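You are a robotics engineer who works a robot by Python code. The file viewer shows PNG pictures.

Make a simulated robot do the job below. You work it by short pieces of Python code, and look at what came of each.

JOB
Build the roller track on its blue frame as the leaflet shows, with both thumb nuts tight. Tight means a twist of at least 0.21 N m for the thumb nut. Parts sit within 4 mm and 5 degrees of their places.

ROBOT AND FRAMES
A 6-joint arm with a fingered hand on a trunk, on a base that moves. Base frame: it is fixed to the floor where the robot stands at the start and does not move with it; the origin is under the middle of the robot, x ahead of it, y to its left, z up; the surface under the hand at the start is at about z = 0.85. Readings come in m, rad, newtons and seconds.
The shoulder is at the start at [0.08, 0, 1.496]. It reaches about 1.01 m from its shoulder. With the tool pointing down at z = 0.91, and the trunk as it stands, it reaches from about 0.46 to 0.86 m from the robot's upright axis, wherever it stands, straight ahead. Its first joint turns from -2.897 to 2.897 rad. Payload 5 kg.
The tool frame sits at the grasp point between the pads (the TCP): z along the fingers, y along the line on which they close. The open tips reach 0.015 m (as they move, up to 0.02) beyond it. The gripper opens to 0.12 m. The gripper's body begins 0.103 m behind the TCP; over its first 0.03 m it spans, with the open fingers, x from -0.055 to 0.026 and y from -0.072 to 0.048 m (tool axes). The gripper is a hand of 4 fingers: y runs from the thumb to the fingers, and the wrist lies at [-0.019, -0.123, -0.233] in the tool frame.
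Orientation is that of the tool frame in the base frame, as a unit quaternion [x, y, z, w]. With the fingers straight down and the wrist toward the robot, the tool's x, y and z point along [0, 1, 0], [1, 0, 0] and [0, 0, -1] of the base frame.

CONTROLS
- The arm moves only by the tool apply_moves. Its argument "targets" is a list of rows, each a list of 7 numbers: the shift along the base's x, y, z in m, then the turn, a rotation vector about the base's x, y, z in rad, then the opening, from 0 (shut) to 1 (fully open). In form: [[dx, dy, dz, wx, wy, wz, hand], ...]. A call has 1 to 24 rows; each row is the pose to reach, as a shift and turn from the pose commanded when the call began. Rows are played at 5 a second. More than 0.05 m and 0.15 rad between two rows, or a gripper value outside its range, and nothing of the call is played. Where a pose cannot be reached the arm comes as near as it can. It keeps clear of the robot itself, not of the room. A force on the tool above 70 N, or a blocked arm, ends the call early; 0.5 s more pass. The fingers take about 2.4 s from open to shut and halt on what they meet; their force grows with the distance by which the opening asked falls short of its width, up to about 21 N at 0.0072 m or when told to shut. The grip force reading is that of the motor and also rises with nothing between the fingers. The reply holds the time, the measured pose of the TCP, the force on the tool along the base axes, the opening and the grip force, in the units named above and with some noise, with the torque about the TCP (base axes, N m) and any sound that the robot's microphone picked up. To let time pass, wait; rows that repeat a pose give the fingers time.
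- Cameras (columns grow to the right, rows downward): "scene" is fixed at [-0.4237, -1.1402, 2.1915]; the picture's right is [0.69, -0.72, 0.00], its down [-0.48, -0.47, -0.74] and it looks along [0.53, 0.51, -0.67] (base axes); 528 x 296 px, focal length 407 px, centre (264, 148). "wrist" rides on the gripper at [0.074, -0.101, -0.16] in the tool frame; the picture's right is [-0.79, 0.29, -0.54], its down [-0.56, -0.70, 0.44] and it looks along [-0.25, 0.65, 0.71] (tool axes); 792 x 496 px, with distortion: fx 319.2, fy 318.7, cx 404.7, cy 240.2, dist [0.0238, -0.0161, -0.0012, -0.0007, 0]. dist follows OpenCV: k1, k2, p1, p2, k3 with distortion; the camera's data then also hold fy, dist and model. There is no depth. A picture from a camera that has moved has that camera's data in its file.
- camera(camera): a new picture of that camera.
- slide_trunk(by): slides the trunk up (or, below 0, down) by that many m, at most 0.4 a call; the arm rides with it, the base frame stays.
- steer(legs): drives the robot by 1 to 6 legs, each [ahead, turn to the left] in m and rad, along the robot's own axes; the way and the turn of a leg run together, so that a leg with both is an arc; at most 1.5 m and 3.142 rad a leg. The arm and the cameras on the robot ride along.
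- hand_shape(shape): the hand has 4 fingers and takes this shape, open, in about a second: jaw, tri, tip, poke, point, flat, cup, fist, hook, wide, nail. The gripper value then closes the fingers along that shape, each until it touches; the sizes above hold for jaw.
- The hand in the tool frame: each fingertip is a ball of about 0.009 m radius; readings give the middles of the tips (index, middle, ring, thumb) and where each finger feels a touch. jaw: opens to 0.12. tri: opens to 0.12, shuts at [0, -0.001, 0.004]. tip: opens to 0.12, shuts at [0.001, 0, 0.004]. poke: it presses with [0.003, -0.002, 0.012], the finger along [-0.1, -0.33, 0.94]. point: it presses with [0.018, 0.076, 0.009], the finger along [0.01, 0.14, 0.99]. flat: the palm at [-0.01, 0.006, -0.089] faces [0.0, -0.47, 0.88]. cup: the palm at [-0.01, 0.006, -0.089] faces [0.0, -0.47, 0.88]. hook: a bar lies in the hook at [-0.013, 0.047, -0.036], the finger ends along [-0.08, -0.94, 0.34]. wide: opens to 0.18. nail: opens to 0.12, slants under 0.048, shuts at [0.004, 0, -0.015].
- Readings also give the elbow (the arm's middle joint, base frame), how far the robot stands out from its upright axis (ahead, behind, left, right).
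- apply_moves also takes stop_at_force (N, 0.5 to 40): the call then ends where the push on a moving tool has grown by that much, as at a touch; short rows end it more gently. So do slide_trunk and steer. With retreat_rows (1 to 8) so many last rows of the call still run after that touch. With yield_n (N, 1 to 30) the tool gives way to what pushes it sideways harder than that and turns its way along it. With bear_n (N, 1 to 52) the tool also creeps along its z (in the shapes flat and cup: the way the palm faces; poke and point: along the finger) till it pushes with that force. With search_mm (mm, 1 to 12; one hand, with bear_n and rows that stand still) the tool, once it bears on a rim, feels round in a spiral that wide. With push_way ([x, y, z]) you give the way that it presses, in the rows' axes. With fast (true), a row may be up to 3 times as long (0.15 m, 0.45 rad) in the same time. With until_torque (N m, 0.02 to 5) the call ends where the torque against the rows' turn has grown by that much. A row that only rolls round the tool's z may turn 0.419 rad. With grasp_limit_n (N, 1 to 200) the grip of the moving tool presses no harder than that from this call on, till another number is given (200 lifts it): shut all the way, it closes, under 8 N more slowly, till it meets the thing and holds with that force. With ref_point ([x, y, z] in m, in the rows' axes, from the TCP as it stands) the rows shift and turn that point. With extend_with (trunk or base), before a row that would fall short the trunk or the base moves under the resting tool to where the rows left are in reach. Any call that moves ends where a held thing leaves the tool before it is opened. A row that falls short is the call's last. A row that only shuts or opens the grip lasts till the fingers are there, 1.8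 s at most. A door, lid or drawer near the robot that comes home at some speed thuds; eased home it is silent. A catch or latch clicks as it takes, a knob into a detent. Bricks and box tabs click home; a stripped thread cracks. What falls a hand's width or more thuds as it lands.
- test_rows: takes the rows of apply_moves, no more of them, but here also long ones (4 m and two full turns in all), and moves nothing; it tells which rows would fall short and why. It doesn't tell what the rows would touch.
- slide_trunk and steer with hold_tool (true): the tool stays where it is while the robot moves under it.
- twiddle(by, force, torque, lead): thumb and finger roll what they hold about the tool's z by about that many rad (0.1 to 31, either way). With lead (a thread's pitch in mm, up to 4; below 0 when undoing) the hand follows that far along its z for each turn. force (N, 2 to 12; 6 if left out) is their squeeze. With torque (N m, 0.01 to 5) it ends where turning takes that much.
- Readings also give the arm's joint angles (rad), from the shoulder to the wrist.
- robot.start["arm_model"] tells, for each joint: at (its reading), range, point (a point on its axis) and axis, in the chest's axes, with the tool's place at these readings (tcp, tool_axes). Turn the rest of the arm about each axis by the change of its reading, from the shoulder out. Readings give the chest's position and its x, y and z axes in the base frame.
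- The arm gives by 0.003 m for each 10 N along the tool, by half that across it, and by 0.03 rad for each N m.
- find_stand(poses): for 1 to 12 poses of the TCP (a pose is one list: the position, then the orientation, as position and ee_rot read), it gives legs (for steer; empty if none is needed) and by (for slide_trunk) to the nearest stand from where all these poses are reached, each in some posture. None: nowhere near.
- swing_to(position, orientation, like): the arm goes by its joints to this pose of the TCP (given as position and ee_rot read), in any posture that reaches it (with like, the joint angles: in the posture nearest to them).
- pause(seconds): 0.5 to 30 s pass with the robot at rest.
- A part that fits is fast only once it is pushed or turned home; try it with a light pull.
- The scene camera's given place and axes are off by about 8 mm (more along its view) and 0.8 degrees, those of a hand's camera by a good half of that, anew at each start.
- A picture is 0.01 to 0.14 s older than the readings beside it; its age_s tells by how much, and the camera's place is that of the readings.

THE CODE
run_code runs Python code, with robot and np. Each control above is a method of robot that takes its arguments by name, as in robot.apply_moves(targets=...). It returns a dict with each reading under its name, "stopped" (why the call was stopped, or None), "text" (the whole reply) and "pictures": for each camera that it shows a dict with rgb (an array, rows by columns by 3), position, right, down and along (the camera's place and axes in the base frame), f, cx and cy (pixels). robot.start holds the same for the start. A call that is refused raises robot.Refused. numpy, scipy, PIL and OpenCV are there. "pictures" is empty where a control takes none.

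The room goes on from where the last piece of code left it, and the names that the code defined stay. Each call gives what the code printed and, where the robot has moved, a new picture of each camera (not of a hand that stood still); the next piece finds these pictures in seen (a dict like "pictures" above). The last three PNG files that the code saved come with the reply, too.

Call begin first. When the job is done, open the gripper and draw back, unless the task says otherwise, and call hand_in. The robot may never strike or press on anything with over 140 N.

Request:
begin()

```text
The code runs in /workdir/runs/start0.
clock: 0.0
position: [0.3788, -0.4126, 1.118]
ee_rot: [0.707, 0.707, 0.0, 0.0]
contact_force: [0.2, -0.8, 0.1]
moment: [-0.01, 0.01, 0.02]
width: 0.1196
grip_force: 0.0
shape: jaw
fingertips: [[0.0084, 0.0687, 0.0039], [-0.014, 0.0688, 0.0049], [-0.0363, 0.0694, -0.0002], [0.0001, -0.069, 0.0026]]
joint angles: [1.183, 0.408, 0.0, 1.946, 0.654, -1.986, -0.799]
elbow: [0.153, -0.1808, 1.1359]
trunk travel left (down, up): [-0.775, 0.065]
robot x, y, heading: [0.0, 0.0008, 0.0]
stands out: [0.47, 0.296, 0.338, 0.488]
chest position: [0.0, 0.0001, 1.4967]
chest axes: [[1.0, 0.0, -0.0001], [0.0, 1.0, 0.0001], [0.0001, -0.0001, 1.0]]
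at 0 s; pictures: scene, wrist
```

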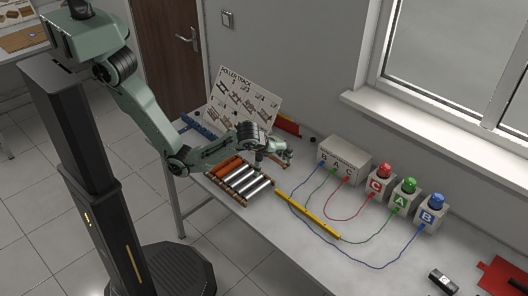

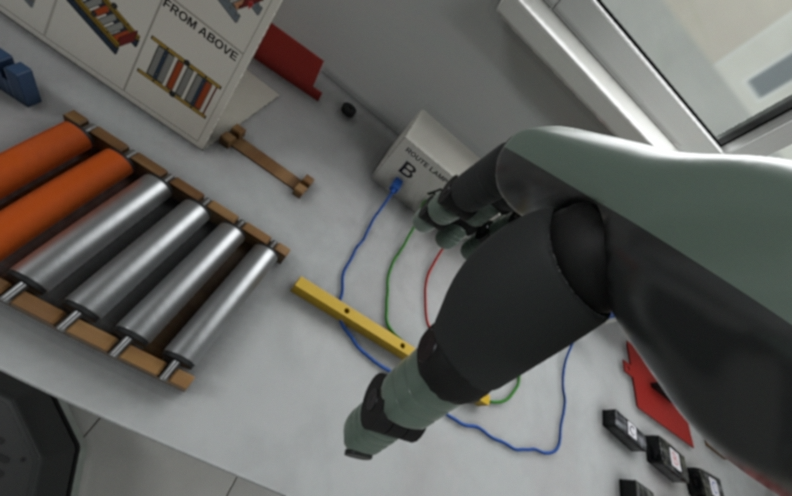

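```python
from PIL import Image
import cv2, json
s=robot.start
print(s.keys())
print(s['arm_model'])
for k,p in s['pictures'].items():
    print(k,{a:b for a,b in p.items() if a!='rgb'})
im=Image.fromarray(s['pictures']['scene']['rgb'])
im.crop((150,50,400,260)).resize((1250,1050),Image.LANCZOS).save('a.png')
```

```text
dict_keys(['stopped', 'text', 'clock', 'position', 'ee_rot', 'contact_force', 'moment', 'width', 'grip_force', 'shape', 'fingertips', 'joint angles', 'elbow', 'trunk travel left (down, up)', 'robot x, y, heading', 'stands out', 'chest position', 'chest axes', 'pictures', 'arm_model'])
{'at': [1.18403, 0.40876, 0.0, 1.94622, 0.65502, -1.98618, -0.79901], 'range': [[-2.86234, 2.86234], [-1.15192, 2.16421], [0.0, 0.0], [0.03491, 2.56563], [-2.86234, 2.86234], [-2.00713, 2.00713], [-3.00197, 3.00197]], 'point': [[0.0799, 0.0002, 0.1051], [0.0799, 0.0002, 0.0001], [0.0982, -0.0448, -0.112], [0.1544, -0.1826, -0.3581], [0.1937, -0.2792, -0.3087], [0.2555, -0.4307, -0.1454], [0.2976, -0.4307, -0.2013]], 'axis': [[0.0001, -0.0001, -1.0], [-0.9261, -0.3772, 0.0], [0.0, 0.0, 0.0], [-0.9261, -0.3772, 0.0], [0.267, -0.6556, 0.7063], [-0.5722, -0.6976, -0.4312], [0.6017, 0.0002, -0.7987]], 'slides': [False, False, False, False, False, False, False], 'tcp': [0.3783, -0.4112, -0.3784], 'tool_axes': [[-0.0004, 1.0, 0.0], [1.0, 0.0004, -0.0001], [-0.0001, 0.0, -1.0]]}
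scene {'position': array([-0.4237, -1.1402,  2.1915]), 'right': array([ 0.6944, -0.7195,  0.    ]), 'down': array([-0.4834, -0.4665, -0.7407]), 'along': array([ 0.533 ,  0.5144, -0.6718]), 'f': 406.6, 'cx': 264.0, 'cy': 148.0, 'age_s': 0.031}
wrist {'position': array([ 0.2778, -0.3384,  1.2762]), 'right': array([ 0.2896, -0.7894,  0.5413]), 'down': array([-0.6999, -0.5605, -0.4428]), 'along': array([ 0.6529, -0.2506, -0.7148]), 'f': 319.2, 'cx': 404.7, 'cy': 240.2, 'fy': 318.7, 'dist': array([ 0.0238, -0.0161, -0.0012, -0.0007,  0.    ]), 'model': 'radial', 'age_s': 0.026}
at 0 s; pictures: a.png
```

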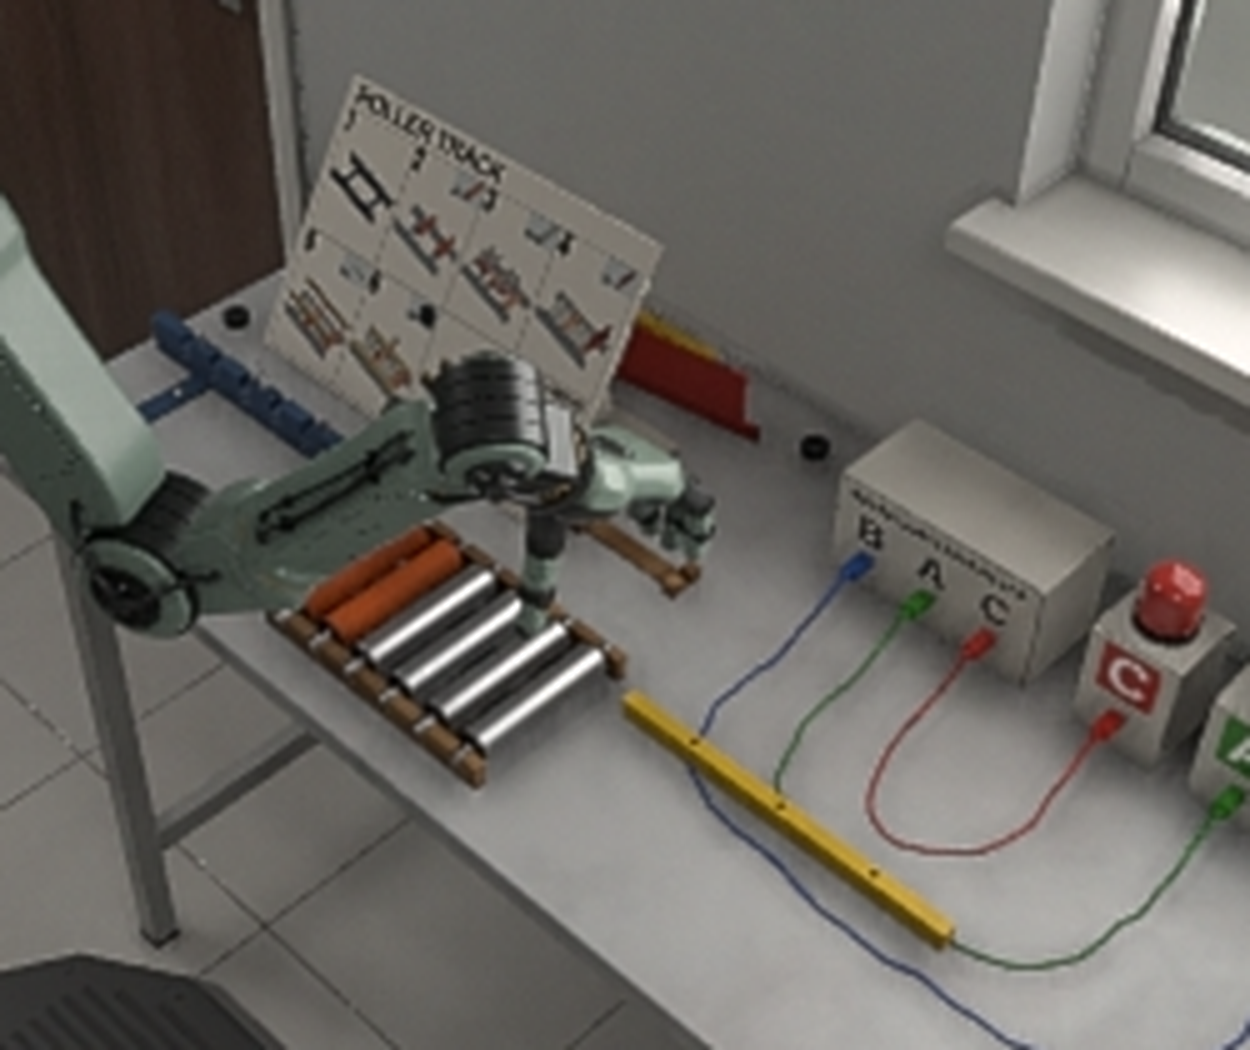

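```python
from scipy.spatial.transform import Rotation as Rot
np.set_printoptions(precision=4,suppress=True,linewidth=150)
def ray(p,u,v):
    if 'dist' in p and p.get('dist') is not None:
        K=np.array([[p['f'],0,p['cx']],[0,p['fy'],p['cy']],[0,0,1.]])
        x,y=cv2.undistortPoints(np.array([[[u,v]]],float),K,np.array(p['dist']))[0,0]
    else:
        x,y=(u-p['cx'])/p['f'],(v-p['cy'])/p['f']
    d=np.array(p['along'])+x*np.array(p['right'])+y*np.array(p['down'])
    return np.array(p['position']),d/np.linalg.norm(d)
def onz(p,u,v,z):
    o,d=ray(p,u,v); return o+d*(z-o[2])/d[2]
def proj(p,P):
    P=np.atleast_2d(np.array(P,float))-p['position']
    c=np.stack([P@p['right'],P@p['down'],P@p['along']],1)
    if 'dist' in p:
        K=np.array([[p['f'],0,p['cx']],[0,p['fy'],p['cy']],[0,0,1.]])
        return cv2.projectPoints(c,np.zeros(3),np.zeros(3),K,np.array(p['dist']))[0][:,0]
    return c[:,:2]/c[:,2:]*p['f']+[p['cx'],p['cy']]
def tri(obs):
    A=np.zeros((3,3));b=np.zeros(3);R=[]
    for p,u,v in obs:
        o,d=ray(p,u,v);M=np.eye(3)-np.outer(d,d);A+=M;b+=M@o;R.append((o,M))
    x=np.linalg.solve(A,b)
    return x,[round(float(np.linalg.norm(M@(x-o))),4) for o,M in R]
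sc=s['pictures']['scene'];w0=s['pictures']['wrist']
for n,(u,v) in dict(leafBL=(265,345),leafBR=(570,520),nut1=(236,318),nut2=(815,448),blue1=(165,335),blue2=(330,450),rackFR=(480,785),rackBR=(620,675),rackFL=(275,620),yel1=(630,710),yel2=(950,942),wood=(680,595),red=(755,440),edge1=(700,1040),edge2=(200,640),corner=(280,268)).items():
    print(n,onz(sc,150+u/5,50+v/5,0.85))
for n,(u,v) in dict(leafBR=(203,147),nut2=(348,110),rackFR=(186,390),rackBR=(287,258),yel1=(295,290),wood=(303,195),red=(320,100),blue=(35,105)).items():
    print(n,onz(w0,u,v,0.85))
```

```text
leafBL [0.5804 0.2807 0.85  ]
leafBR [ 0.6096 -0.143   0.85  ]
nut1 [0.589  0.3399 0.85  ]
nut2 [ 0.8568 -0.2466  0.85  ]
blue1 [0.5171 0.3713 0.85  ]
blue2 [0.5163 0.1019 0.85  ]
rackFR [ 0.3202 -0.3164  0.85  ]
rackBR [ 0.4947 -0.3158  0.85  ]
rackFL [ 0.3249 -0.0416  0.85  ]
yel1 [ 0.4704 -0.3504  0.85  ]
yel2 [ 0.4669 -0.6973  0.85  ]
wood [ 0.6071 -0.2874  0.85  ]
red [ 0.8244 -0.1952  0.85  ]
edge1 [ 0.2633 -0.6139  0.85  ]
edge2 [ 0.2613 -0.012   0.85  ]
corner [0.6813 0.3762 0.85  ]
leafBR [ 0.5882 -0.1517  0.85  ]
nut2 [ 0.8767 -0.2597  0.85  ]
rackFR [ 0.3206 -0.3306  0.85  ]
rackBR [ 0.5083 -0.3347  0.85  ]
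yel1 [ 0.4733 -0.3681  0.85  ]
wood [ 0.619  -0.2975  0.85  ]
red [ 0.8441 -0.2086  0.85  ]
blue [ 0.5045 -0.0067  0.85  ]
at 0 s; pictures: none, as the robot has not moved
```

```python
S={'last':s,'cmdp':np.array(s['position']),'cmdR':Rot.from_quat([0.70710678,0.70710678,0,0]),'g':1.0}
R0=Rot.from_quat([0.70710678,0.70710678,0,0])
def brief(r):
    print('t',r['clock'],'pos',r['position'],'rot',r['ee_rot'],'F',r['contact_force'],'M',r['moment'],'w',r['width'],'gf',r['grip_force'],'stop',r['stopped'])
def upd(r):
    S['last']=r; return r
def cur():
    r=S['last']; return np.array(r['position']),Rot.from_quat(r['ee_rot'])
def rows_to(p,R=None,g=None,step=0.04,rstep=0.12,p0=None,Rs=None):
    p0=S['cmdp'] if p0 is None else p0; Rs=S['cmdR'] if Rs is None else Rs
    R=Rs if R is None else R; g=S['g'] if g is None else g
    d=np.array(p,float)-p0; w=(R*Rs.inv()).as_rotvec()
    n=max(1,int(np.ceil(max(np.linalg.norm(d)/step,np.linalg.norm(w)/rstep))))
    return [[*(d*i/n),*(w*i/n),g] for i in range(1,n+1)]
def sync():
    S['cmdp'],S['cmdR']=cur()
def go(p=None,R=None,g=None,step=0.04,rstep=0.12,quiet=False,hold=0,**kw):
    p=S['cmdp'].copy() if p is None else np.array(p,float); R=S['cmdR'] if R is None else R
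    if g is not None: S['g']=g
    while True:
        rows=rows_to(p,R,S['g'],step,rstep)
        done=len(rows)+hold<=24
        rows=rows+[rows[-1]]*hold if done else rows[:min(24,len(rows)-1)]
        r=upd(robot.apply_moves(targets=[[float(x) for x in q] for q in rows],**kw))
        if r['stopped']:
            sync(); print('STOP',r['stopped']); break
        S['cmdp']=S['cmdp']+np.array(rows[-1][:3]); S['cmdR']=Rot.from_rotvec(rows[-1][3:6])*S['cmdR']
        if done: break
    e=np.array(r['position'])-S['cmdp']; er=(Rot.from_quat(r['ee_rot'])*S['cmdR'].inv()).as_rotvec()
    if not quiet: brief(r)
    if np.linalg.norm(e)>0.003 or np.linalg.norm(er)>0.025: print(' DEV',e,er)
    return r
def test(p,R=None):
    rows=rows_to(p,R,step=0.1,rstep=0.3)
    print(robot.test_rows(targets=[[float(x) for x in q] for q in rows])['text'])
PICS={}
def snap(name=None,cam='wrist'):
    r=robot.camera(camera=cam); p=r['pictures'][cam]
    if name: PICS[name]=p
    return p
def zoom(p,box,k,fn,grid=0):
    im=Image.fromarray(p['rgb']).crop(box); im=im.resize((int(im.width*k),int(im.height*k)),Image.BICUBIC)
    if grid:
        from PIL import ImageDraw
        d=ImageDraw.Draw(im)
        for u in range((box[0]//grid+1)*grid,box[2],grid):
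            x=(u-box[0]+.5)*k; d.line([(x,0),(x,8)],fill=(255,255,0)); d.text((x+2,8),str(u),fill=(255,255,0))
        for v in range((box[1]//grid+1)*grid,box[3],grid):
            y=(v-box[1]+.5)*k; d.line([(0,y),(8,y)],fill=(255,255,0)); d.text((10,y-4),str(v),fill=(255,255,0))
    im.save(fn)
test([0.42,-0.1,1.15])
r=go([0.42,-0.1,1.15])
print(r['text'])
```

```text
would fall short: row 1, 2, 3, 4 (row 1: joint 5 at its end (1 is at the shoulder); short by 0.03 m and 0.0 rad; the last pose is in reach with the trunk moved by 0.05 m; with extend_with the robot looks for a place from which the rows are in reach)
fingertips at the last pose, as now bent (base frame): [[0.488, -0.091, 1.145], [0.489, -0.113, 1.144], [0.489, -0.135, 1.149], [0.351, -0.099, 1.147]]
t 0.9 pos [0.3868, -0.3556, 1.1211] rot [0.707, 0.707, 0.0, 0.004] F [0.7, 0.4, 0.8] M [0.02, 0.01, 0.06] w 0.1195 gf 0.1 stop None
 DEV [-0.0332 -0.2556 -0.0289] [-0.0057 -0.0057  0.    ]
clock: 0.9
position: [0.3868, -0.3556, 1.1211]
ee_rot: [0.707, 0.707, 0.0, 0.004]
contact_force: [0.7, 0.4, 0.8]
moment: [0.02, 0.01, 0.06]
width: 0.1195
grip_force: 0.1
shape: jaw
fingertips: [[0.0084, 0.0687, 0.0039], [-0.014, 0.0688, 0.0049], [-0.0363, 0.0694, -0.0002], [0.0001, -0.069, 0.0026]]
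joint angles: [1.115, 0.316, 0.0, 2.117, 0.642, -2.009, -0.71]
elbow: [0.1494, -0.1481, 1.1202]
out of reach, approached as far as the arm can: row 2 (row 2: joint 5 at its end (1 is at the shoulder); short by 0.021 m and 0.0 rad)
joints allow a turn about the tool's z of: [1.571, 0.0]
trunk travel left (down, up): [-0.775, 0.065]
robot x, y, heading: [0.0, 0.0008, 0.0]
stands out: [0.478, 0.296, 0.338, 0.43]
chest position: [-0.0001, -0.0008, 1.4957]
chest axes: [[1.0, 0.0, 0.0], [0.0, 1.0, 0.0009], [0.0, -0.0009, 1.0]]
at 1 s; pictures: scene, wrist
```

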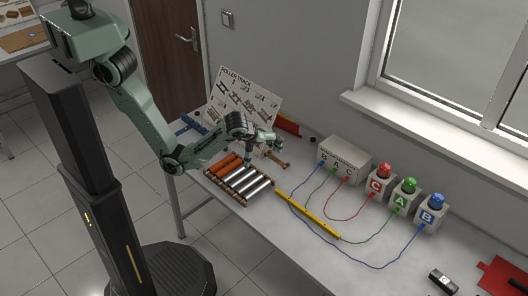

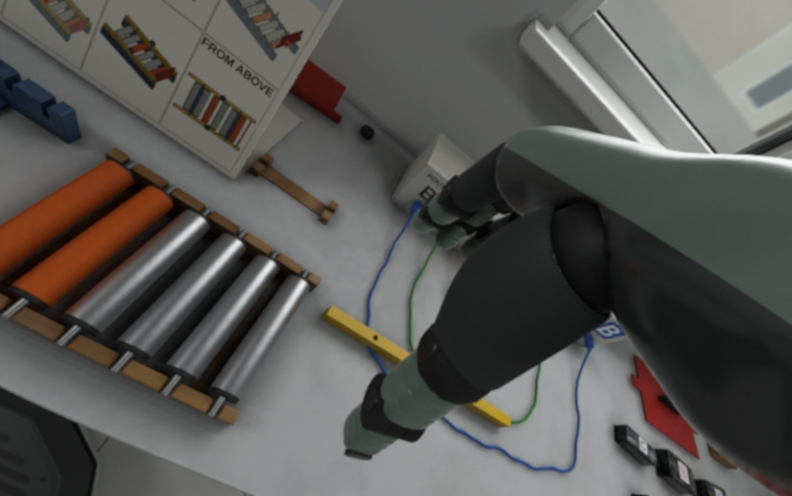

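```python
sync()
AM=s['arm_model']; q0=np.array(AM['at']); AX=np.array(AM['axis']); PT=np.array(AM['point']); RG=np.array(AM['range'])
T0=np.array(AM['tcp']); RT0=np.array(AM['tool_axes']).T
print(RT0)
JI=[0,1,3,4,5,6]
def fk(q,chest=None,full=False):
    R=np.eye(3);t=np.zeros(3);pts=[];axs=[]
    for i in JI:
        a=AX[i]/np.linalg.norm(AX[i]); pts.append(R@PT[i]+t); axs.append(R@a)
        Ri=Rot.from_rotvec(a*(q[i]-q0[i])).as_matrix()
        t=t+R@(PT[i]-Ri@PT[i]); R=R@Ri
    p=R@T0+t; Rt=R@RT0
    if chest is not None:
        c,C=chest; p=c+C@p; Rt=C@Rt; pts=[c+C@x for x in pts]; axs=[C@x for x in axs]
    return (p,Rt,np.array(pts),np.array(axs)) if full else (p,Rt)
def chest_now():
    r=S['last']; return np.array(r['chest position']),np.array(r['chest axes']).T
def mkchest(x,y,h,z):
    return np.array([x,y,z]),Rot.from_euler('z',h).as_matrix()
def ik(p,R,q=None,chest=None,it=60):
    chest=chest_now() if chest is None else chest
    q=np.array(S['last']['joint angles'] if q is None else q,float).copy(); Rm=R.as_matrix()
    for _ in range(it):
        pp,Rt,pts,axs=fk(q,chest,True)
        e=np.r_[np.array(p)-pp,Rot.from_matrix(Rm@Rt.T).as_rotvec()*0.3]
        if np.linalg.norm(e)<1e-4: break
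        J=np.vstack([np.cross(axs,pp-pts).T,axs.T*0.3])
        dq=J.T@np.linalg.solve(J@J.T+1e-4*np.eye(6),e); m=np.abs(dq).max()
        if m>0.3: dq*=0.3/m
        q[JI]+=dq
    marg=np.minimum(q-RG[:,0],RG[:,1]-q)[JI].min()
    return q,round(float(np.linalg.norm(e)),4),round(float(marg),3)
print(fk(S['last']['joint angles'],chest_now()))
def go(p=None,R=None,g=None,step=0.04,rstep=0.12,quiet=False,hold=0,**kw):
    p=S['cmdp'].copy() if p is None else np.array(p,float); R=S['cmdR'] if R is None else R
    if g is not None: S['g']=g
    while True:
        rows=rows_to(p,R,S['g'],step,rstep)
        done=len(rows)+hold<=24
        rows=rows+[rows[-1]]*hold if done else rows[:min(24,len(rows)-1)]
        r=upd(robot.apply_moves(targets=[[float(x) for x in q] for q in rows],**kw))
        if r['stopped'] or 'out of reach' in r['text']:
            sync(); print('STOP',r['stopped'],[l for l in r['text'].split('\n') if 'reach' in l]); S['ok']=False; break
        S['ok']=True
        S['cmdp']=S['cmdp']+np.array(rows[-1][:3]); S['cmdR']=Rot.from_rotvec(rows[-1][3:6])*S['cmdR']
        if done: break
    e=np.array(r['position'])-S['cmdp']; er=(Rot.from_quat(r['ee_rot'])*S['cmdR'].inv()).as_rotvec()
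    if not quiet: brief(r)
    for l in r['text'].split('\n'):
        if any(k in l for k in ('sound','heard','touch','left the')): print('  >',l)
    if np.linalg.norm(e)>0.003 or np.linalg.norm(er)>0.025: print(' DEV',e,er)
    return r
CAMP=np.array([0.074,-0.101,-0.16])
CAMR=R0.inv().as_matrix()@np.array([w0['right'],w0['down'],w0['along']]).T
print(CAMR)
def Ry(d): return Rot.from_euler('y',d,degrees=True)
def Rz(d): return Rot.from_euler('z',d,degrees=True)
def Rx(d): return Rot.from_euler('x',d,degrees=True)
for pit in (0,-15,-30):
  for P in ([0.45,-0.1,1.15],[0.5,-0.1,1.2],[0.45,-0.1,1.1]):
    print(pit,P,ik(P,Ry(pit)*R0))
o,d=ray(sc,150+355/5,50+75/5); print(o+d*(0.28-o[1])/d[1])
o,d=ray(sc,150+662/5,50+245/5); print(o+d*(-0.15-o[1])/d[1])
```

```text
[[-0.0004  1.     -0.0001]
 [ 1.      0.0004  0.    ]
 [ 0.     -0.0001 -1.    ]]
(array([ 0.3867, -0.3546,  1.1212]), array([[ 0.0017,  1.    ,  0.0074],
       [ 1.    , -0.0016, -0.0077],
       [-0.0076,  0.0074, -0.9999]]))
[[-0.7894 -0.5605 -0.2506]
 [ 0.2896 -0.6999  0.6529]
 [-0.5413  0.4428  0.7148]]
0 [0.45, -0.1, 1.15] (array([ 0.4486,  0.1217,  0.    ,  2.5564,  0.2998, -2.062 , -0.2225]), 0.0, -0.055)
0 [0.5, -0.1, 1.2] (array([ 0.3809,  0.3392,  0.    ,  2.4677,  0.2753, -2.1781, -0.15  ]), 0.0001, -0.171)
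0 [0.45, -0.1, 1.1] (array([ 0.4487, -0.008 ,  0.    ,  2.4894,  0.2764, -1.8734, -0.2831]), 0.0, 0.076)
-15 [0.45, -0.1, 1.15] (array([ 0.557 , -0.0975,  0.    ,  2.6296,  0.4325, -1.6927, -0.3105]), 0.0, -0.064)
-15 [0.5, -0.1, 1.2] (array([ 0.4585,  0.142 ,  0.    ,  2.5828,  0.3709, -1.8512, -0.1882]), 0.0, -0.017)
-15 [0.45, -0.1, 1.1] (array([ 0.5571, -0.2167,  0.    ,  2.538 ,  0.4304, -1.5012, -0.3986]), 0.0, 0.028)
-30 [0.45, -0.1, 1.15] (array([ 0.6799, -0.3245,  0.    ,  2.6076,  0.6482, -1.2802, -0.5203]), 0.0, -0.042)
-30 [0.5, -0.1, 1.2] (array([ 0.5431, -0.0926,  0.    ,  2.6121,  0.501 , -1.4285, -0.3098]), 0.0001, -0.046)
-30 [0.45, -0.1, 1.1] (array([ 0.6801, -0.4063,  0.    ,  2.4927,  0.6957, -1.1261, -0.6515]), 0.0, 0.073)
[0.7325 0.28   1.1133]
[ 0.7222 -0.15    1.1194]
at 1 s; pictures: none, as the robot has not moved
```

```python
r=upd(robot.steer(legs=[[-0.17,0]])); sync(); brief(r); print(r['robot x, y, heading'],r['chest position'])
for P in ([0.40,-0.05,1.10],[0.42,-0.05,1.12],[0.45,-0.05,1.1]):
    print(ik(P,Ry(-15)*R0))
test([0.42,-0.05,1.12],Ry(-15)*R0)
```

```text
t 2.9 pos [0.2141, -0.3544, 1.1203] rot [0.708, 0.706, 0.002, 0.004] F [0.3, 0.1, -0.4] M [0.02, 0.01, 0.0] w 0.1195 gf 0.0 stop None
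[-0.1702, -0.0021, 0.001] [-0.1707, -0.0001, 1.4958]
(array([ 0.2169,  0.0134,  0.    ,  2.3076,  0.1738, -1.4287, -0.1612]), 0.0, 0.258)
(array([ 0.204 ,  0.0914,  0.    ,  2.2864,  0.1627, -1.4832, -0.1426]), 0.0, 0.279)
(array([ 0.1874,  0.1218,  0.    ,  2.1731,  0.1512, -1.3994, -0.1437]), 0.0, 0.393)
every row is in reach
fingertips at the last pose, as now bent (base frame): [[0.488, -0.043, 1.134], [0.49, -0.065, 1.134], [0.488, -0.087, 1.138], [0.356, -0.051, 1.101]]
at 3 s; pictures: scene, wrist
```

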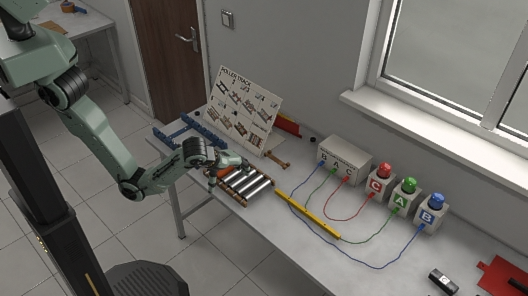

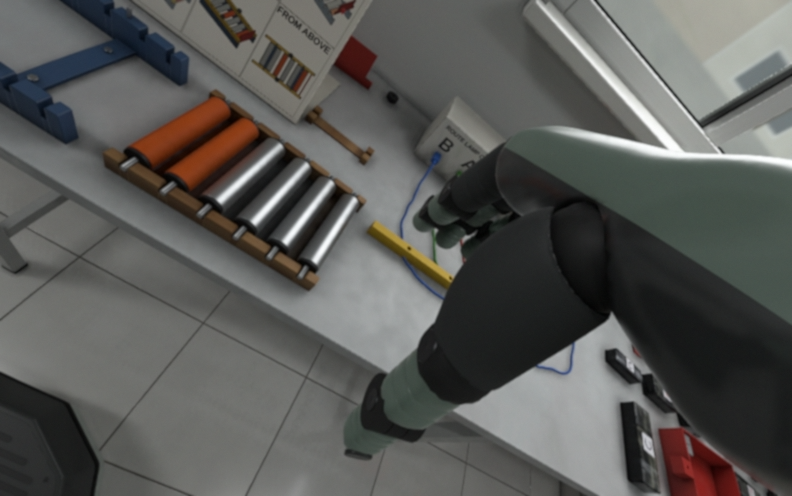

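```python
PICS['p1']=seen['wrist']; PICS['sc1']=seen['scene']
r=go([0.46,-0.08,1.10],Ry(-15)*R0)
p=snap('leaf1')
def rectify(p,O,U,V,w,h,ppm,fn=None):
    # O top-left, U,V unit vectors
    xs=(np.arange(int(w*ppm))+.5)/ppm; ys=(np.arange(int(h*ppm))+.5)/ppm
    X,Y=np.meshgrid(xs,ys); P=np.array(O)+X.reshape(-1,1)*np.array(U)+Y.reshape(-1,1)*np.array(V)
    P=P-p['position']; c=np.stack([P@p['right'],P@p['down'],P@p['along']],1)
    x=c[:,0]/c[:,2];y=c[:,1]/c[:,2]
    if 'dist' in p:
        k1,k2,p1,p2,k3=p['dist']; r2=x*x+y*y; rad=1+k1*r2+k2*r2*r2
        xd=x*rad+2*p1*x*y+p2*(r2+2*x*x); yd=y*rad+p1*(r2+2*y*y)+2*p2*x*y
        u=xd*p['f']+p['cx']; v=yd*p['fy']+p['cy']; bad=(r2>3.2)|(c[:,2]<=0)
    else:
        u=x*p['f']+p['cx']; v=y*p['f']+p['cy']; bad=c[:,2]<=0
    u[bad]=-10
    out=cv2.remap(p['rgb'],u.reshape(X.shape).astype('f4'),v.reshape(X.shape).astype('f4'),cv2.INTER_CUBIC)
    if fn: Image.fromarray(out).save(fn)
    return out
Vl=np.array([0.59-0.725,0,0.85-1.117]);Vl/=np.linalg.norm(Vl)
rectify(p,np.array([0.725,0.32,1.117])-0.03*Vl,[0,-1,0],Vl,0.52,0.36,3000,'a.png');
```

```text
t 5.4 pos [0.46, -0.0809, 1.1011] rot [0.702, 0.7, 0.093, 0.092] F [0.1, 0.3, 0.3] M [-0.01, -0.04, 0.02] w 0.1196 gf 0.0 stop None
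at 5 s; pictures: scene, wrist, a.png
```

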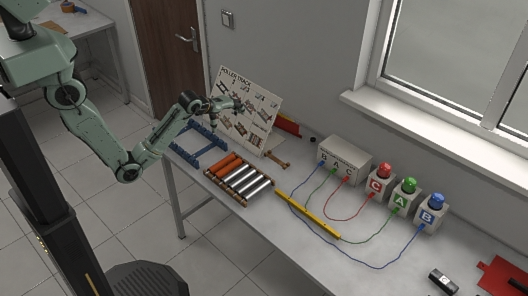

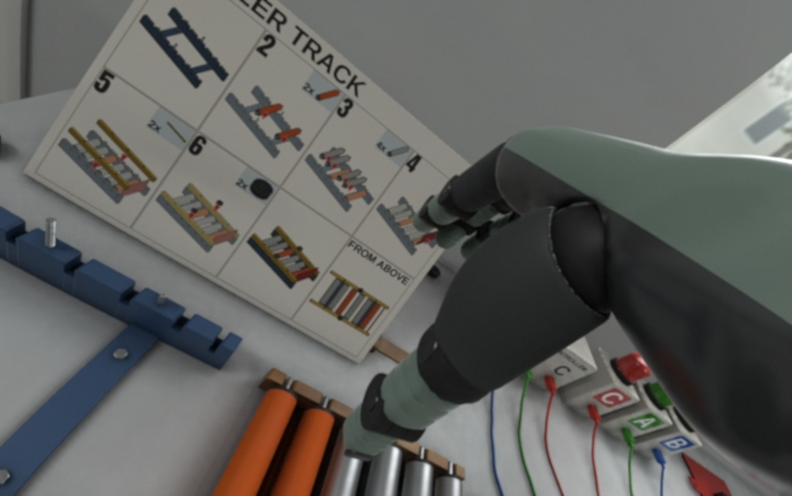

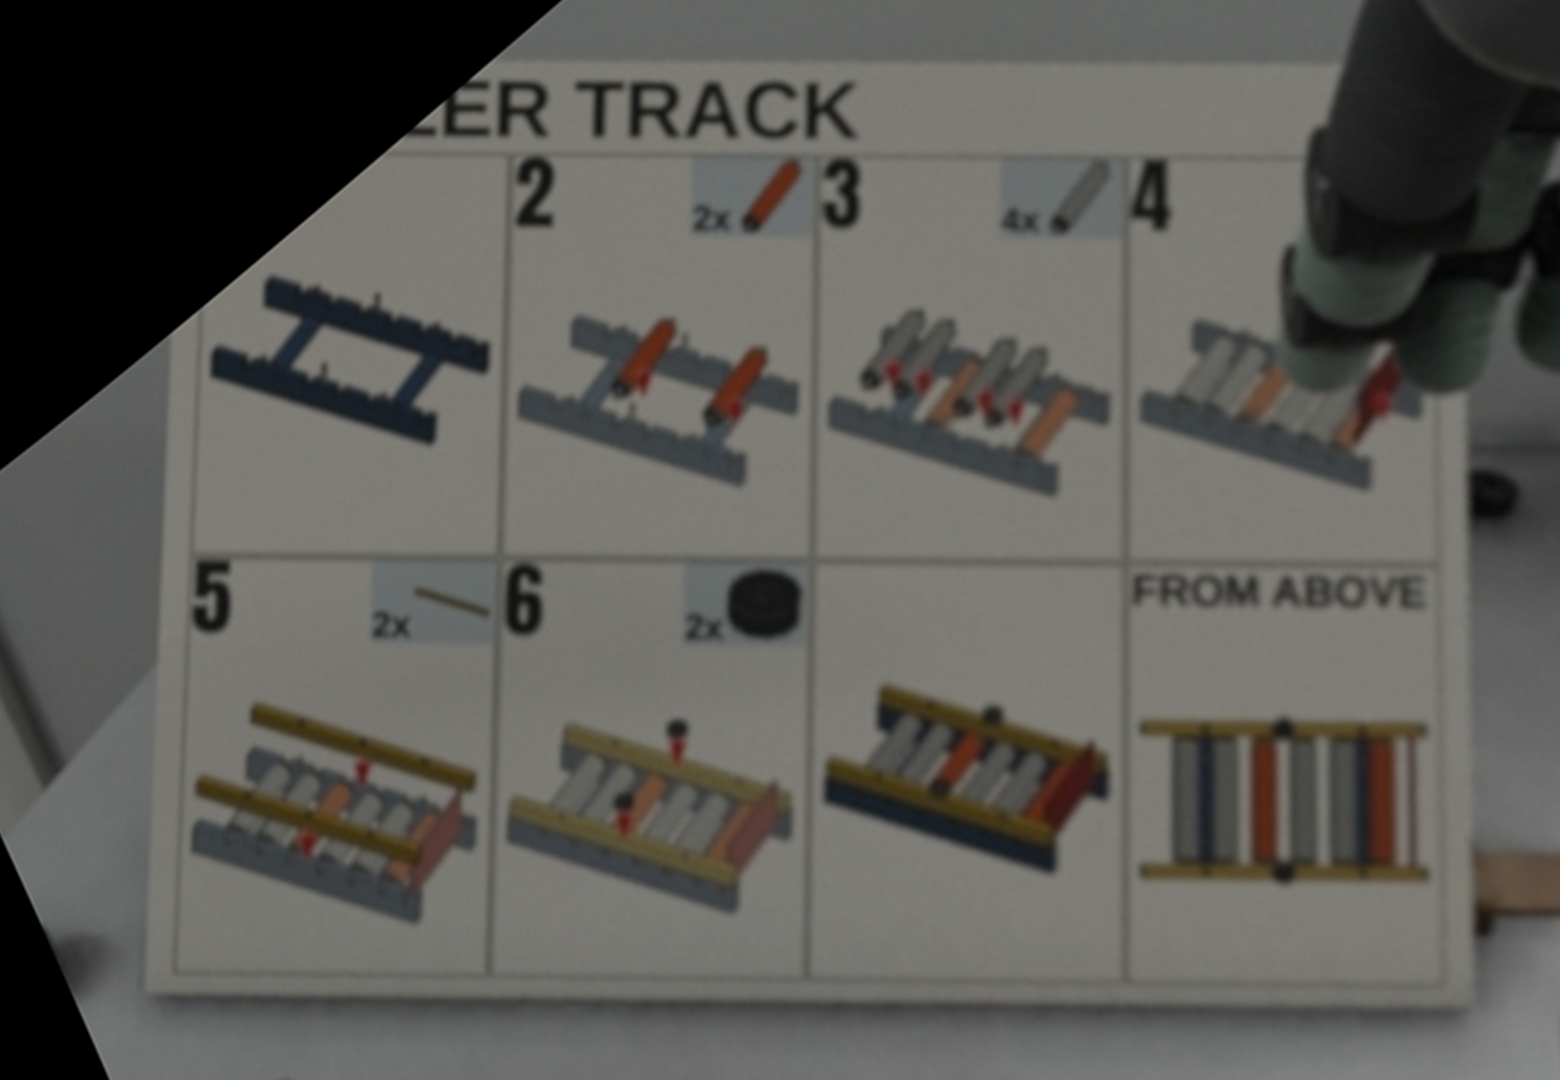

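```python
r=go([0.55,-0.20,1.06],Ry(-18)*R0)
p=snap('leaf2')
def bright(fn,gain=1.6):
    a=np.array(Image.open(fn)).astype(float); Image.fromarray(np.clip(a*gain,0,255).astype('u1')).save(fn)
rectify(p,np.array([0.725,0.1,1.117])-0.0*Vl,[0,-1,0],Vl,0.3,0.32,4000,'a.png');bright('a.png')
```

```text
t 7.3 pos [0.5528, -0.2025, 1.058] rot [0.7, 0.698, 0.109, 0.11] F [0.7, 0.1, -0.5] M [0.02, 0.02, -0.02] w 0.1196 gf 0.1 stop None
 DEV [ 0.0028 -0.0025 -0.002 ] [-0.001   0.0034 -0.003 ]
at 7 s; pictures: scene, wrist, a.png
```

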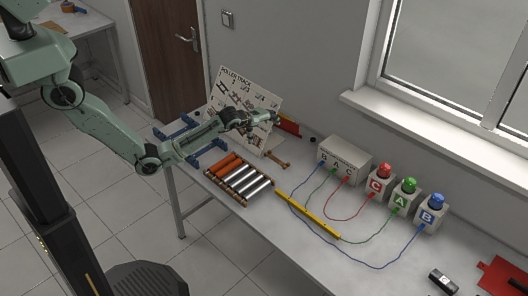

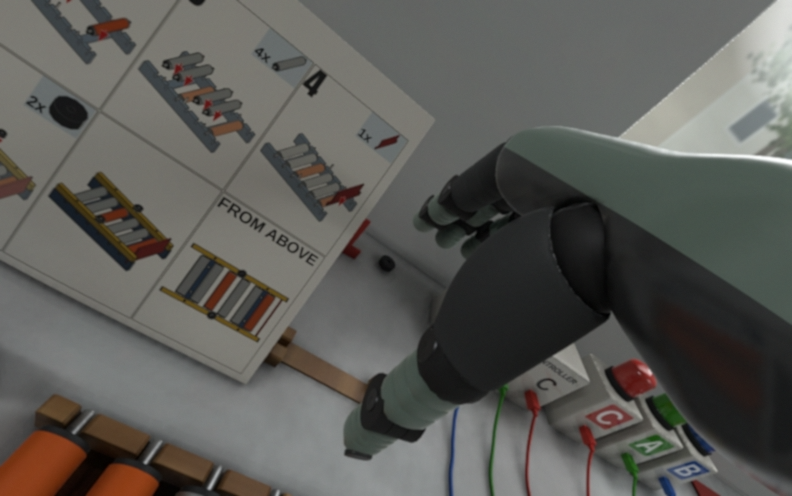

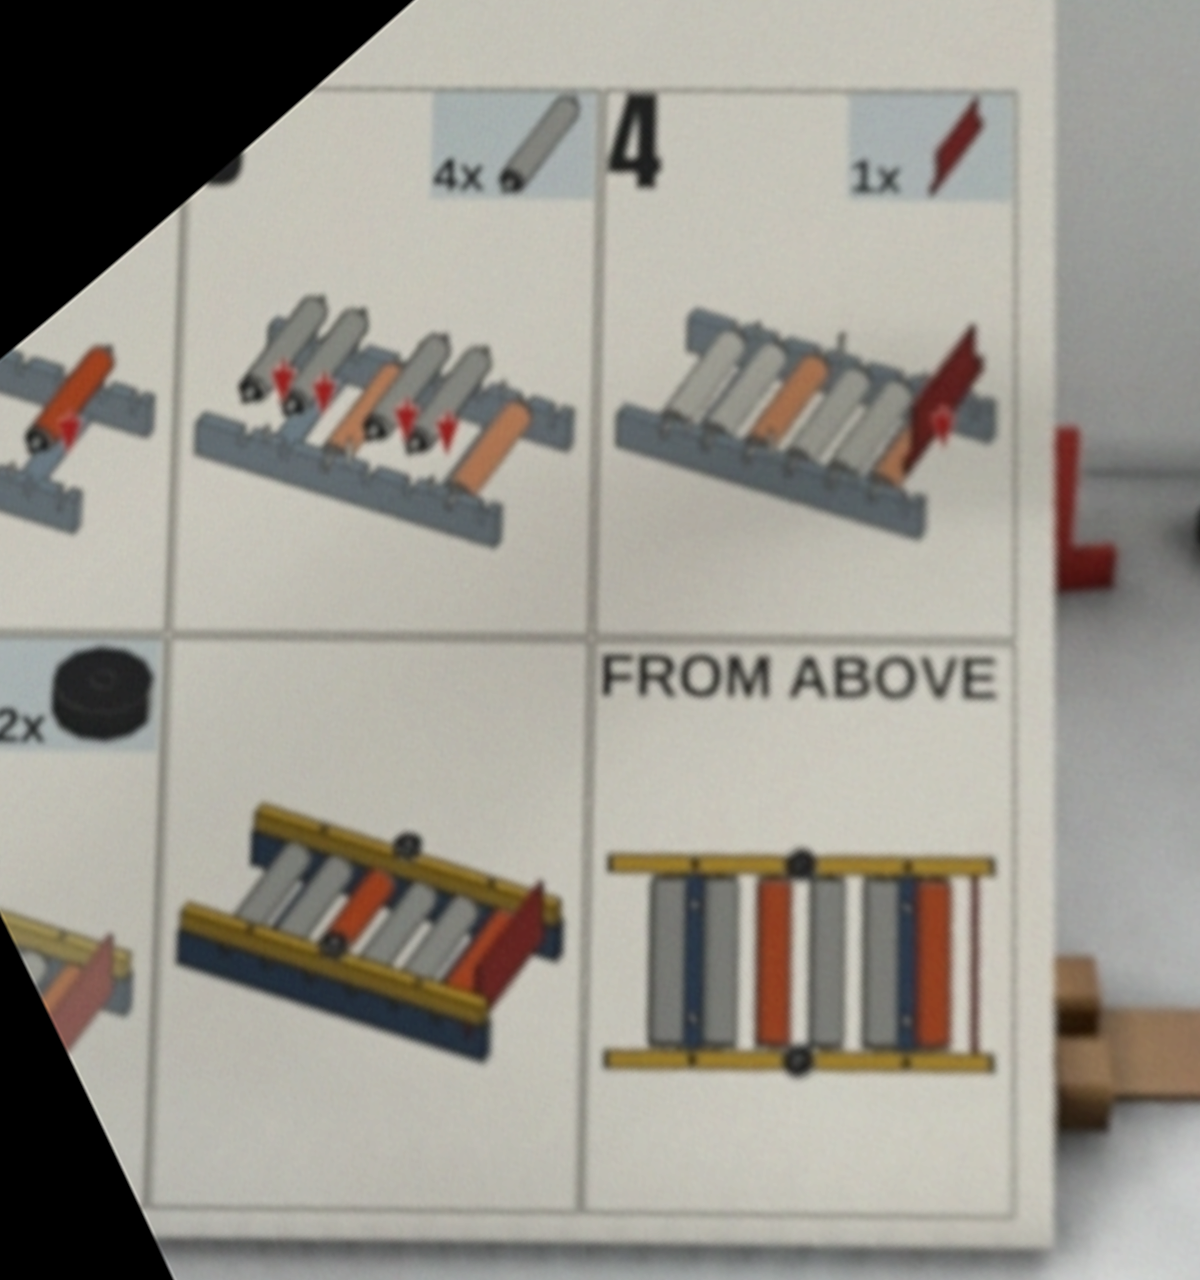

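```python
def top(p,x0,x1,y0,y1,z,ppm,fn,gain=1.4,grid=0.02):
    out=rectify(p,[x1,y1,z],[0,-1,0],[-1,0,0],y1-y0,x1-x0,ppm)
    im=Image.fromarray(np.clip(out*gain,0,255).astype('u1'))
    from PIL import ImageDraw
    d=ImageDraw.Draw(im)
    if grid:
        for y in np.arange(np.ceil(y0/grid)*grid,y1,grid):
            u=(y1-y)*ppm; d.line([(u,0),(u,10)],fill=(255,255,0)); d.text((u+2,10),'%.3f'%y,fill=(255,255,0))
        for x in np.arange(np.ceil(x0/grid)*grid,x1,grid):
            v=(x1-x)*ppm; d.line([(0,v),(10,v)],fill=(255,255,0)); d.text((12,v-5),'%.3f'%x,fill=(255,255,0))
    if fn: im.save(fn)
    return im
go([0.42,-0.05,1.08],Ry(0)*R0,hold=2)
p=snap('f0')
go([0.38,0.10,1.06],Ry(15)*R0,hold=2)
p=snap('f1')
top(p,0.25,0.65,-0.05,0.45,0.88,3000,'a.png');
Image.fromarray(PICS['f0']['rgb']).save('b.png')
```

```text
t 9.6 pos [0.4193, -0.0519, 1.0818] rot [0.709, 0.705, -0.001, 0.002] F [-0.1, -0.3, 1.4] M [0.04, -0.01, 0.01] w 0.1196 gf 0.0 stop None
t 11.2 pos [0.3819, 0.0992, 1.0623] rot [0.701, 0.701, -0.093, -0.091] F [0.0, -0.6, -0.2] M [-0.03, 0.0, -0.01] w 0.1196 gf 0.1 stop None
 DEV [ 0.0019 -0.0008  0.0023] [-0.0028 -0.0008  0.0004]
at 11 s; pictures: scene, wrist, a.png, b.png
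```

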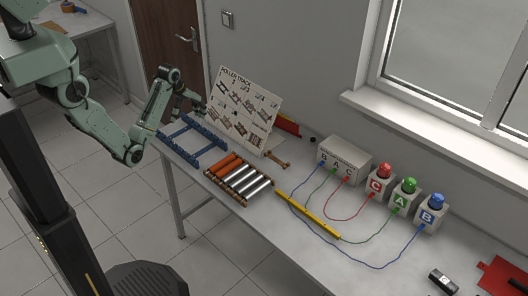

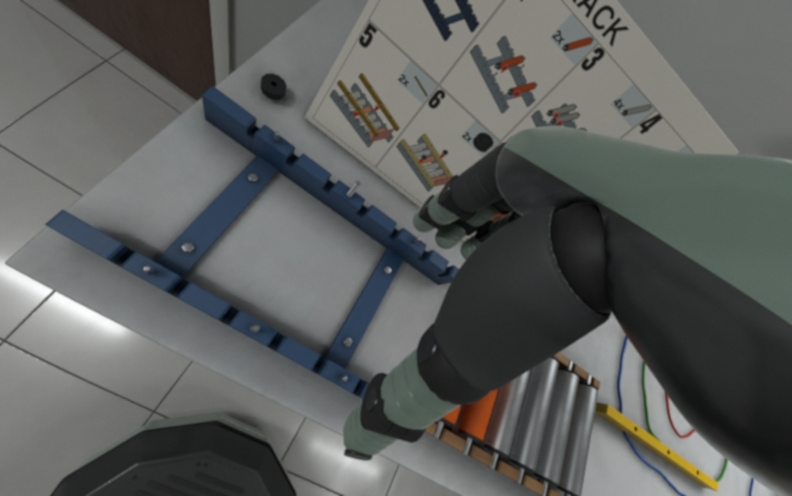

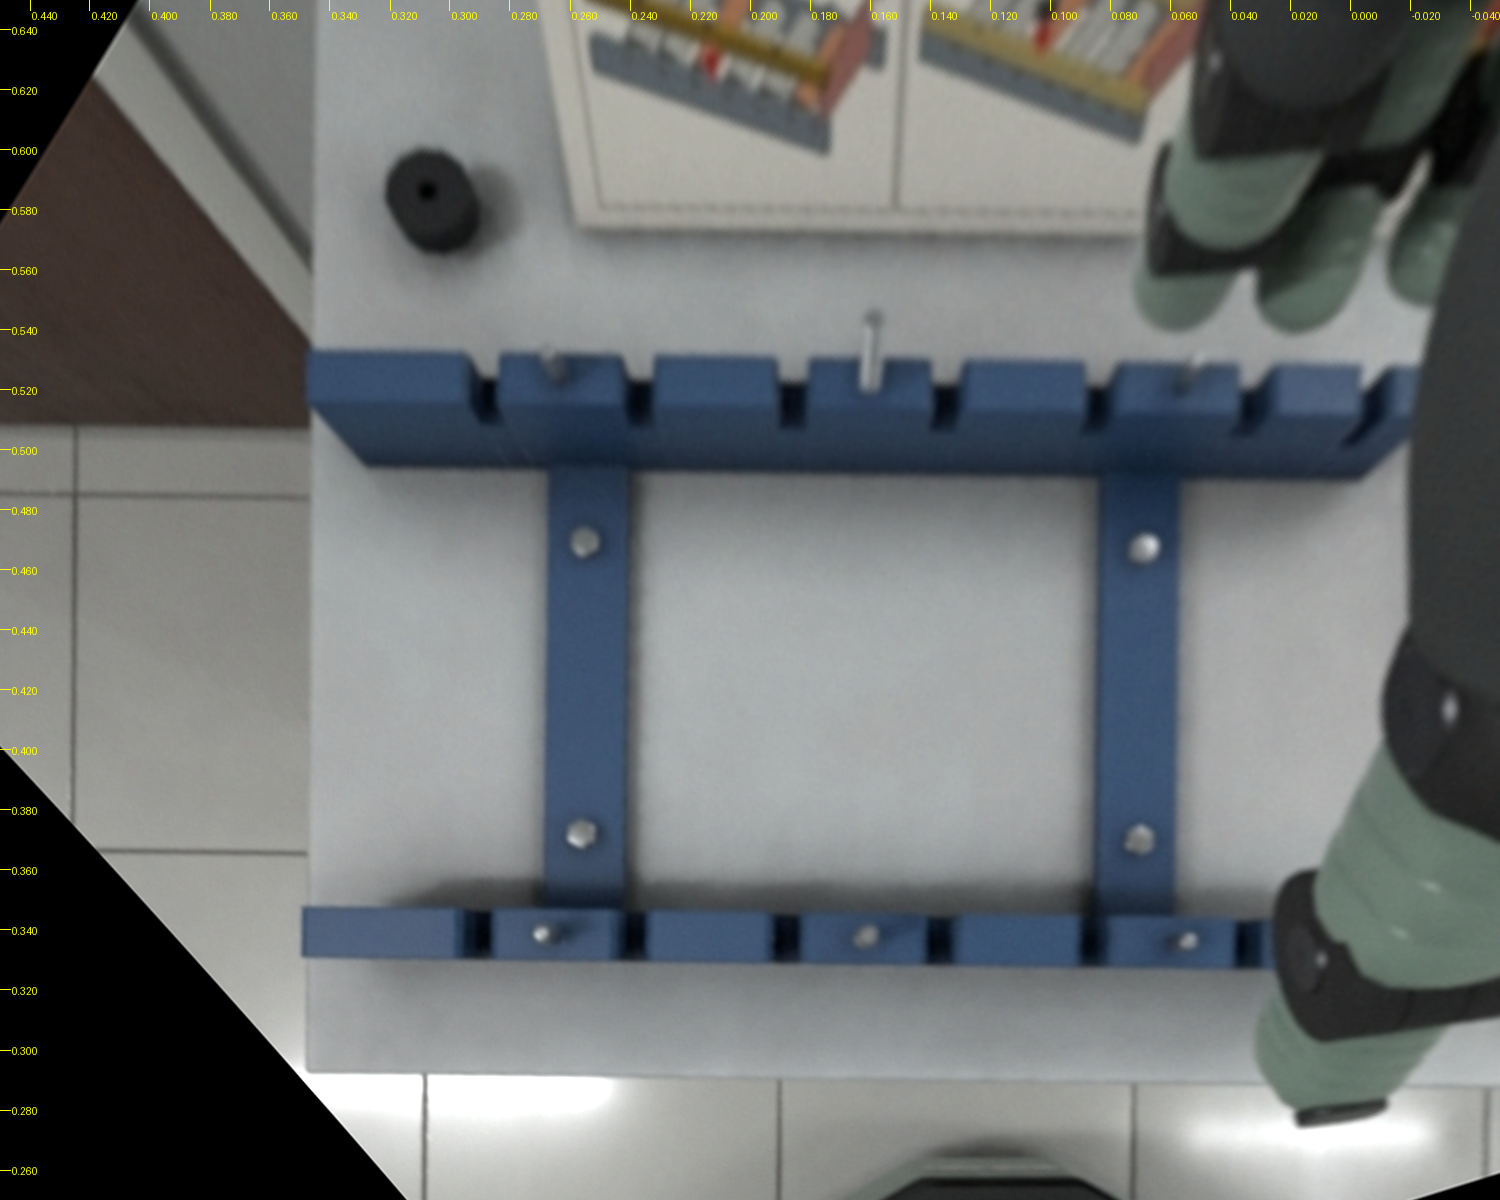

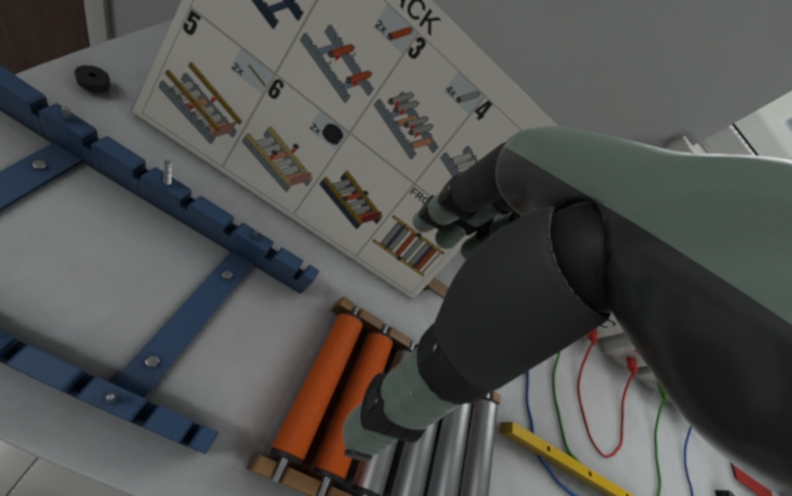

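```python
def snap(name=None,cam='wrist'):
    r=robot.camera(camera=cam); p=r['pictures'][cam]
    if name: PICS[name]=p
    return p
def toolpose(p):
    Rt=np.array([p['right'],p['down'],p['along']]).T@CAMR.T
    Rt=Rot.from_matrix(Rt)
    return np.array(p['position'])-Rt.apply(CAMP),Rt
print(toolpose(PICS['f1'])[0],toolpose(PICS['f1'])[1].as_quat())
r=robot.camera(camera='wrist'); print(r['text'])
views=[([0.42,0.12,1.02],Rz(30)*Ry(0)*R0),([0.40,0.20,1.04],Rz(-30)*Ry(5)*R0),([0.45,0.02,1.0],Rz(50)*Ry(10)*R0),([0.35,0.05,1.0],Rz(0)*Ry(0)*R0),([0.45,0.0,1.05],Rz(10)*Ry(25)*R0),([0.36,0.05,1.0],Rz(20)*Ry(-20)*R0)]
for P,R in views: print(ik(P,R))
```

```text
[0.3827 0.0992 1.0613] [ 0.7014  0.701  -0.0924 -0.0899]
taken
(array([-0.1013,  0.1724,  0.    ,  1.9726,  0.2512, -1.5437, -0.353 ]), 0.0001, 0.463)
(array([-0.5407,  0.2965,  0.    ,  1.8931, -0.5027, -1.856 ,  0.8357]), 0.0, 0.151)
(array([ 0.1066,  0.3742,  0.    ,  1.6688,  0.3945, -1.7521, -0.852 ]), 0.0, 0.255)
(array([-0.0964, -0.0741,  0.    ,  2.2008, -0.0563, -1.483 ,  0.0806]), 0.0, 0.365)
(array([ 0.0395,  0.4929,  0.    ,  1.6714,  0.0489, -1.959 , -0.1931]), 0.0, 0.048)
(array([ 0.1281, -0.2329,  0.    ,  2.1728,  0.4627, -1.0498, -0.5186]), 0.0, 0.393)
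at 11 s; pictures: none, as the robot has not moved
```

```python
for i,(P,R) in enumerate(views):
    go(P,R,hold=4); snap('c%d'%i)
    if not S['ok']: break
def mosaic(names,fn,cols=2):
    ims=[PICS[n]['rgb'] for n in names]
    while len(ims)%cols: ims.append(ims[0]*0)
    Image.fromarray(np.vstack([np.hstack(ims[i:i+cols]) for i in range(0,len(ims),cols)])).save(fn)
mosaic(['c%d'%i for i in range(6)],'a.png')
```

```text
t 13.0 pos [0.4221, 0.1212, 1.0208] rot [0.5, 0.866, 0.0, 0.0] F [0.6, 1.0, -0.4] M [-0.05, 0.0, 0.0] w 0.1196 gf 0.2 stop None
t 15.7 pos [0.402, 0.1988, 1.0409] rot [0.865, 0.5, -0.021, -0.038] F [0.3, -0.5, -0.3] M [-0.03, -0.01, 0.0] w 0.1196 gf 0.1 stop None
t 19.0 pos [0.4508, 0.0181, 1.0003] rot [0.34, 0.936, -0.082, -0.03] F [0.0, 0.7, 0.1] M [0.0, 0.02, 0.02] w 0.1196 gf 0.0 stop None
t 21.5 pos [0.3515, 0.0484, 1.0001] rot [0.708, 0.707, -0.001, 0.001] F [-0.4, -0.4, 0.9] M [0.03, 0.0, -0.04] w 0.1196 gf 0.0 stop None
t 23.4 pos [0.4528, -0.0021, 1.0514] rot [0.629, 0.747, -0.165, -0.14] F [-0.3, 0.2, -0.6] M [-0.02, 0.02, 0.02] w 0.1196 gf 0.0 stop None
 DEV [ 0.0028 -0.0021  0.0014] [ 0.0016  0.0001 -0.0038]
t 25.7 pos [0.36, 0.0488, 1.0011] rot [0.565, 0.806, 0.142, 0.101] F [0.0, 0.5, 1.2] M [-0.03, -0.02, 0.0] w 0.1196 gf 0.0 stop None
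at 26 s; pictures: scene, wrist, a.png
```

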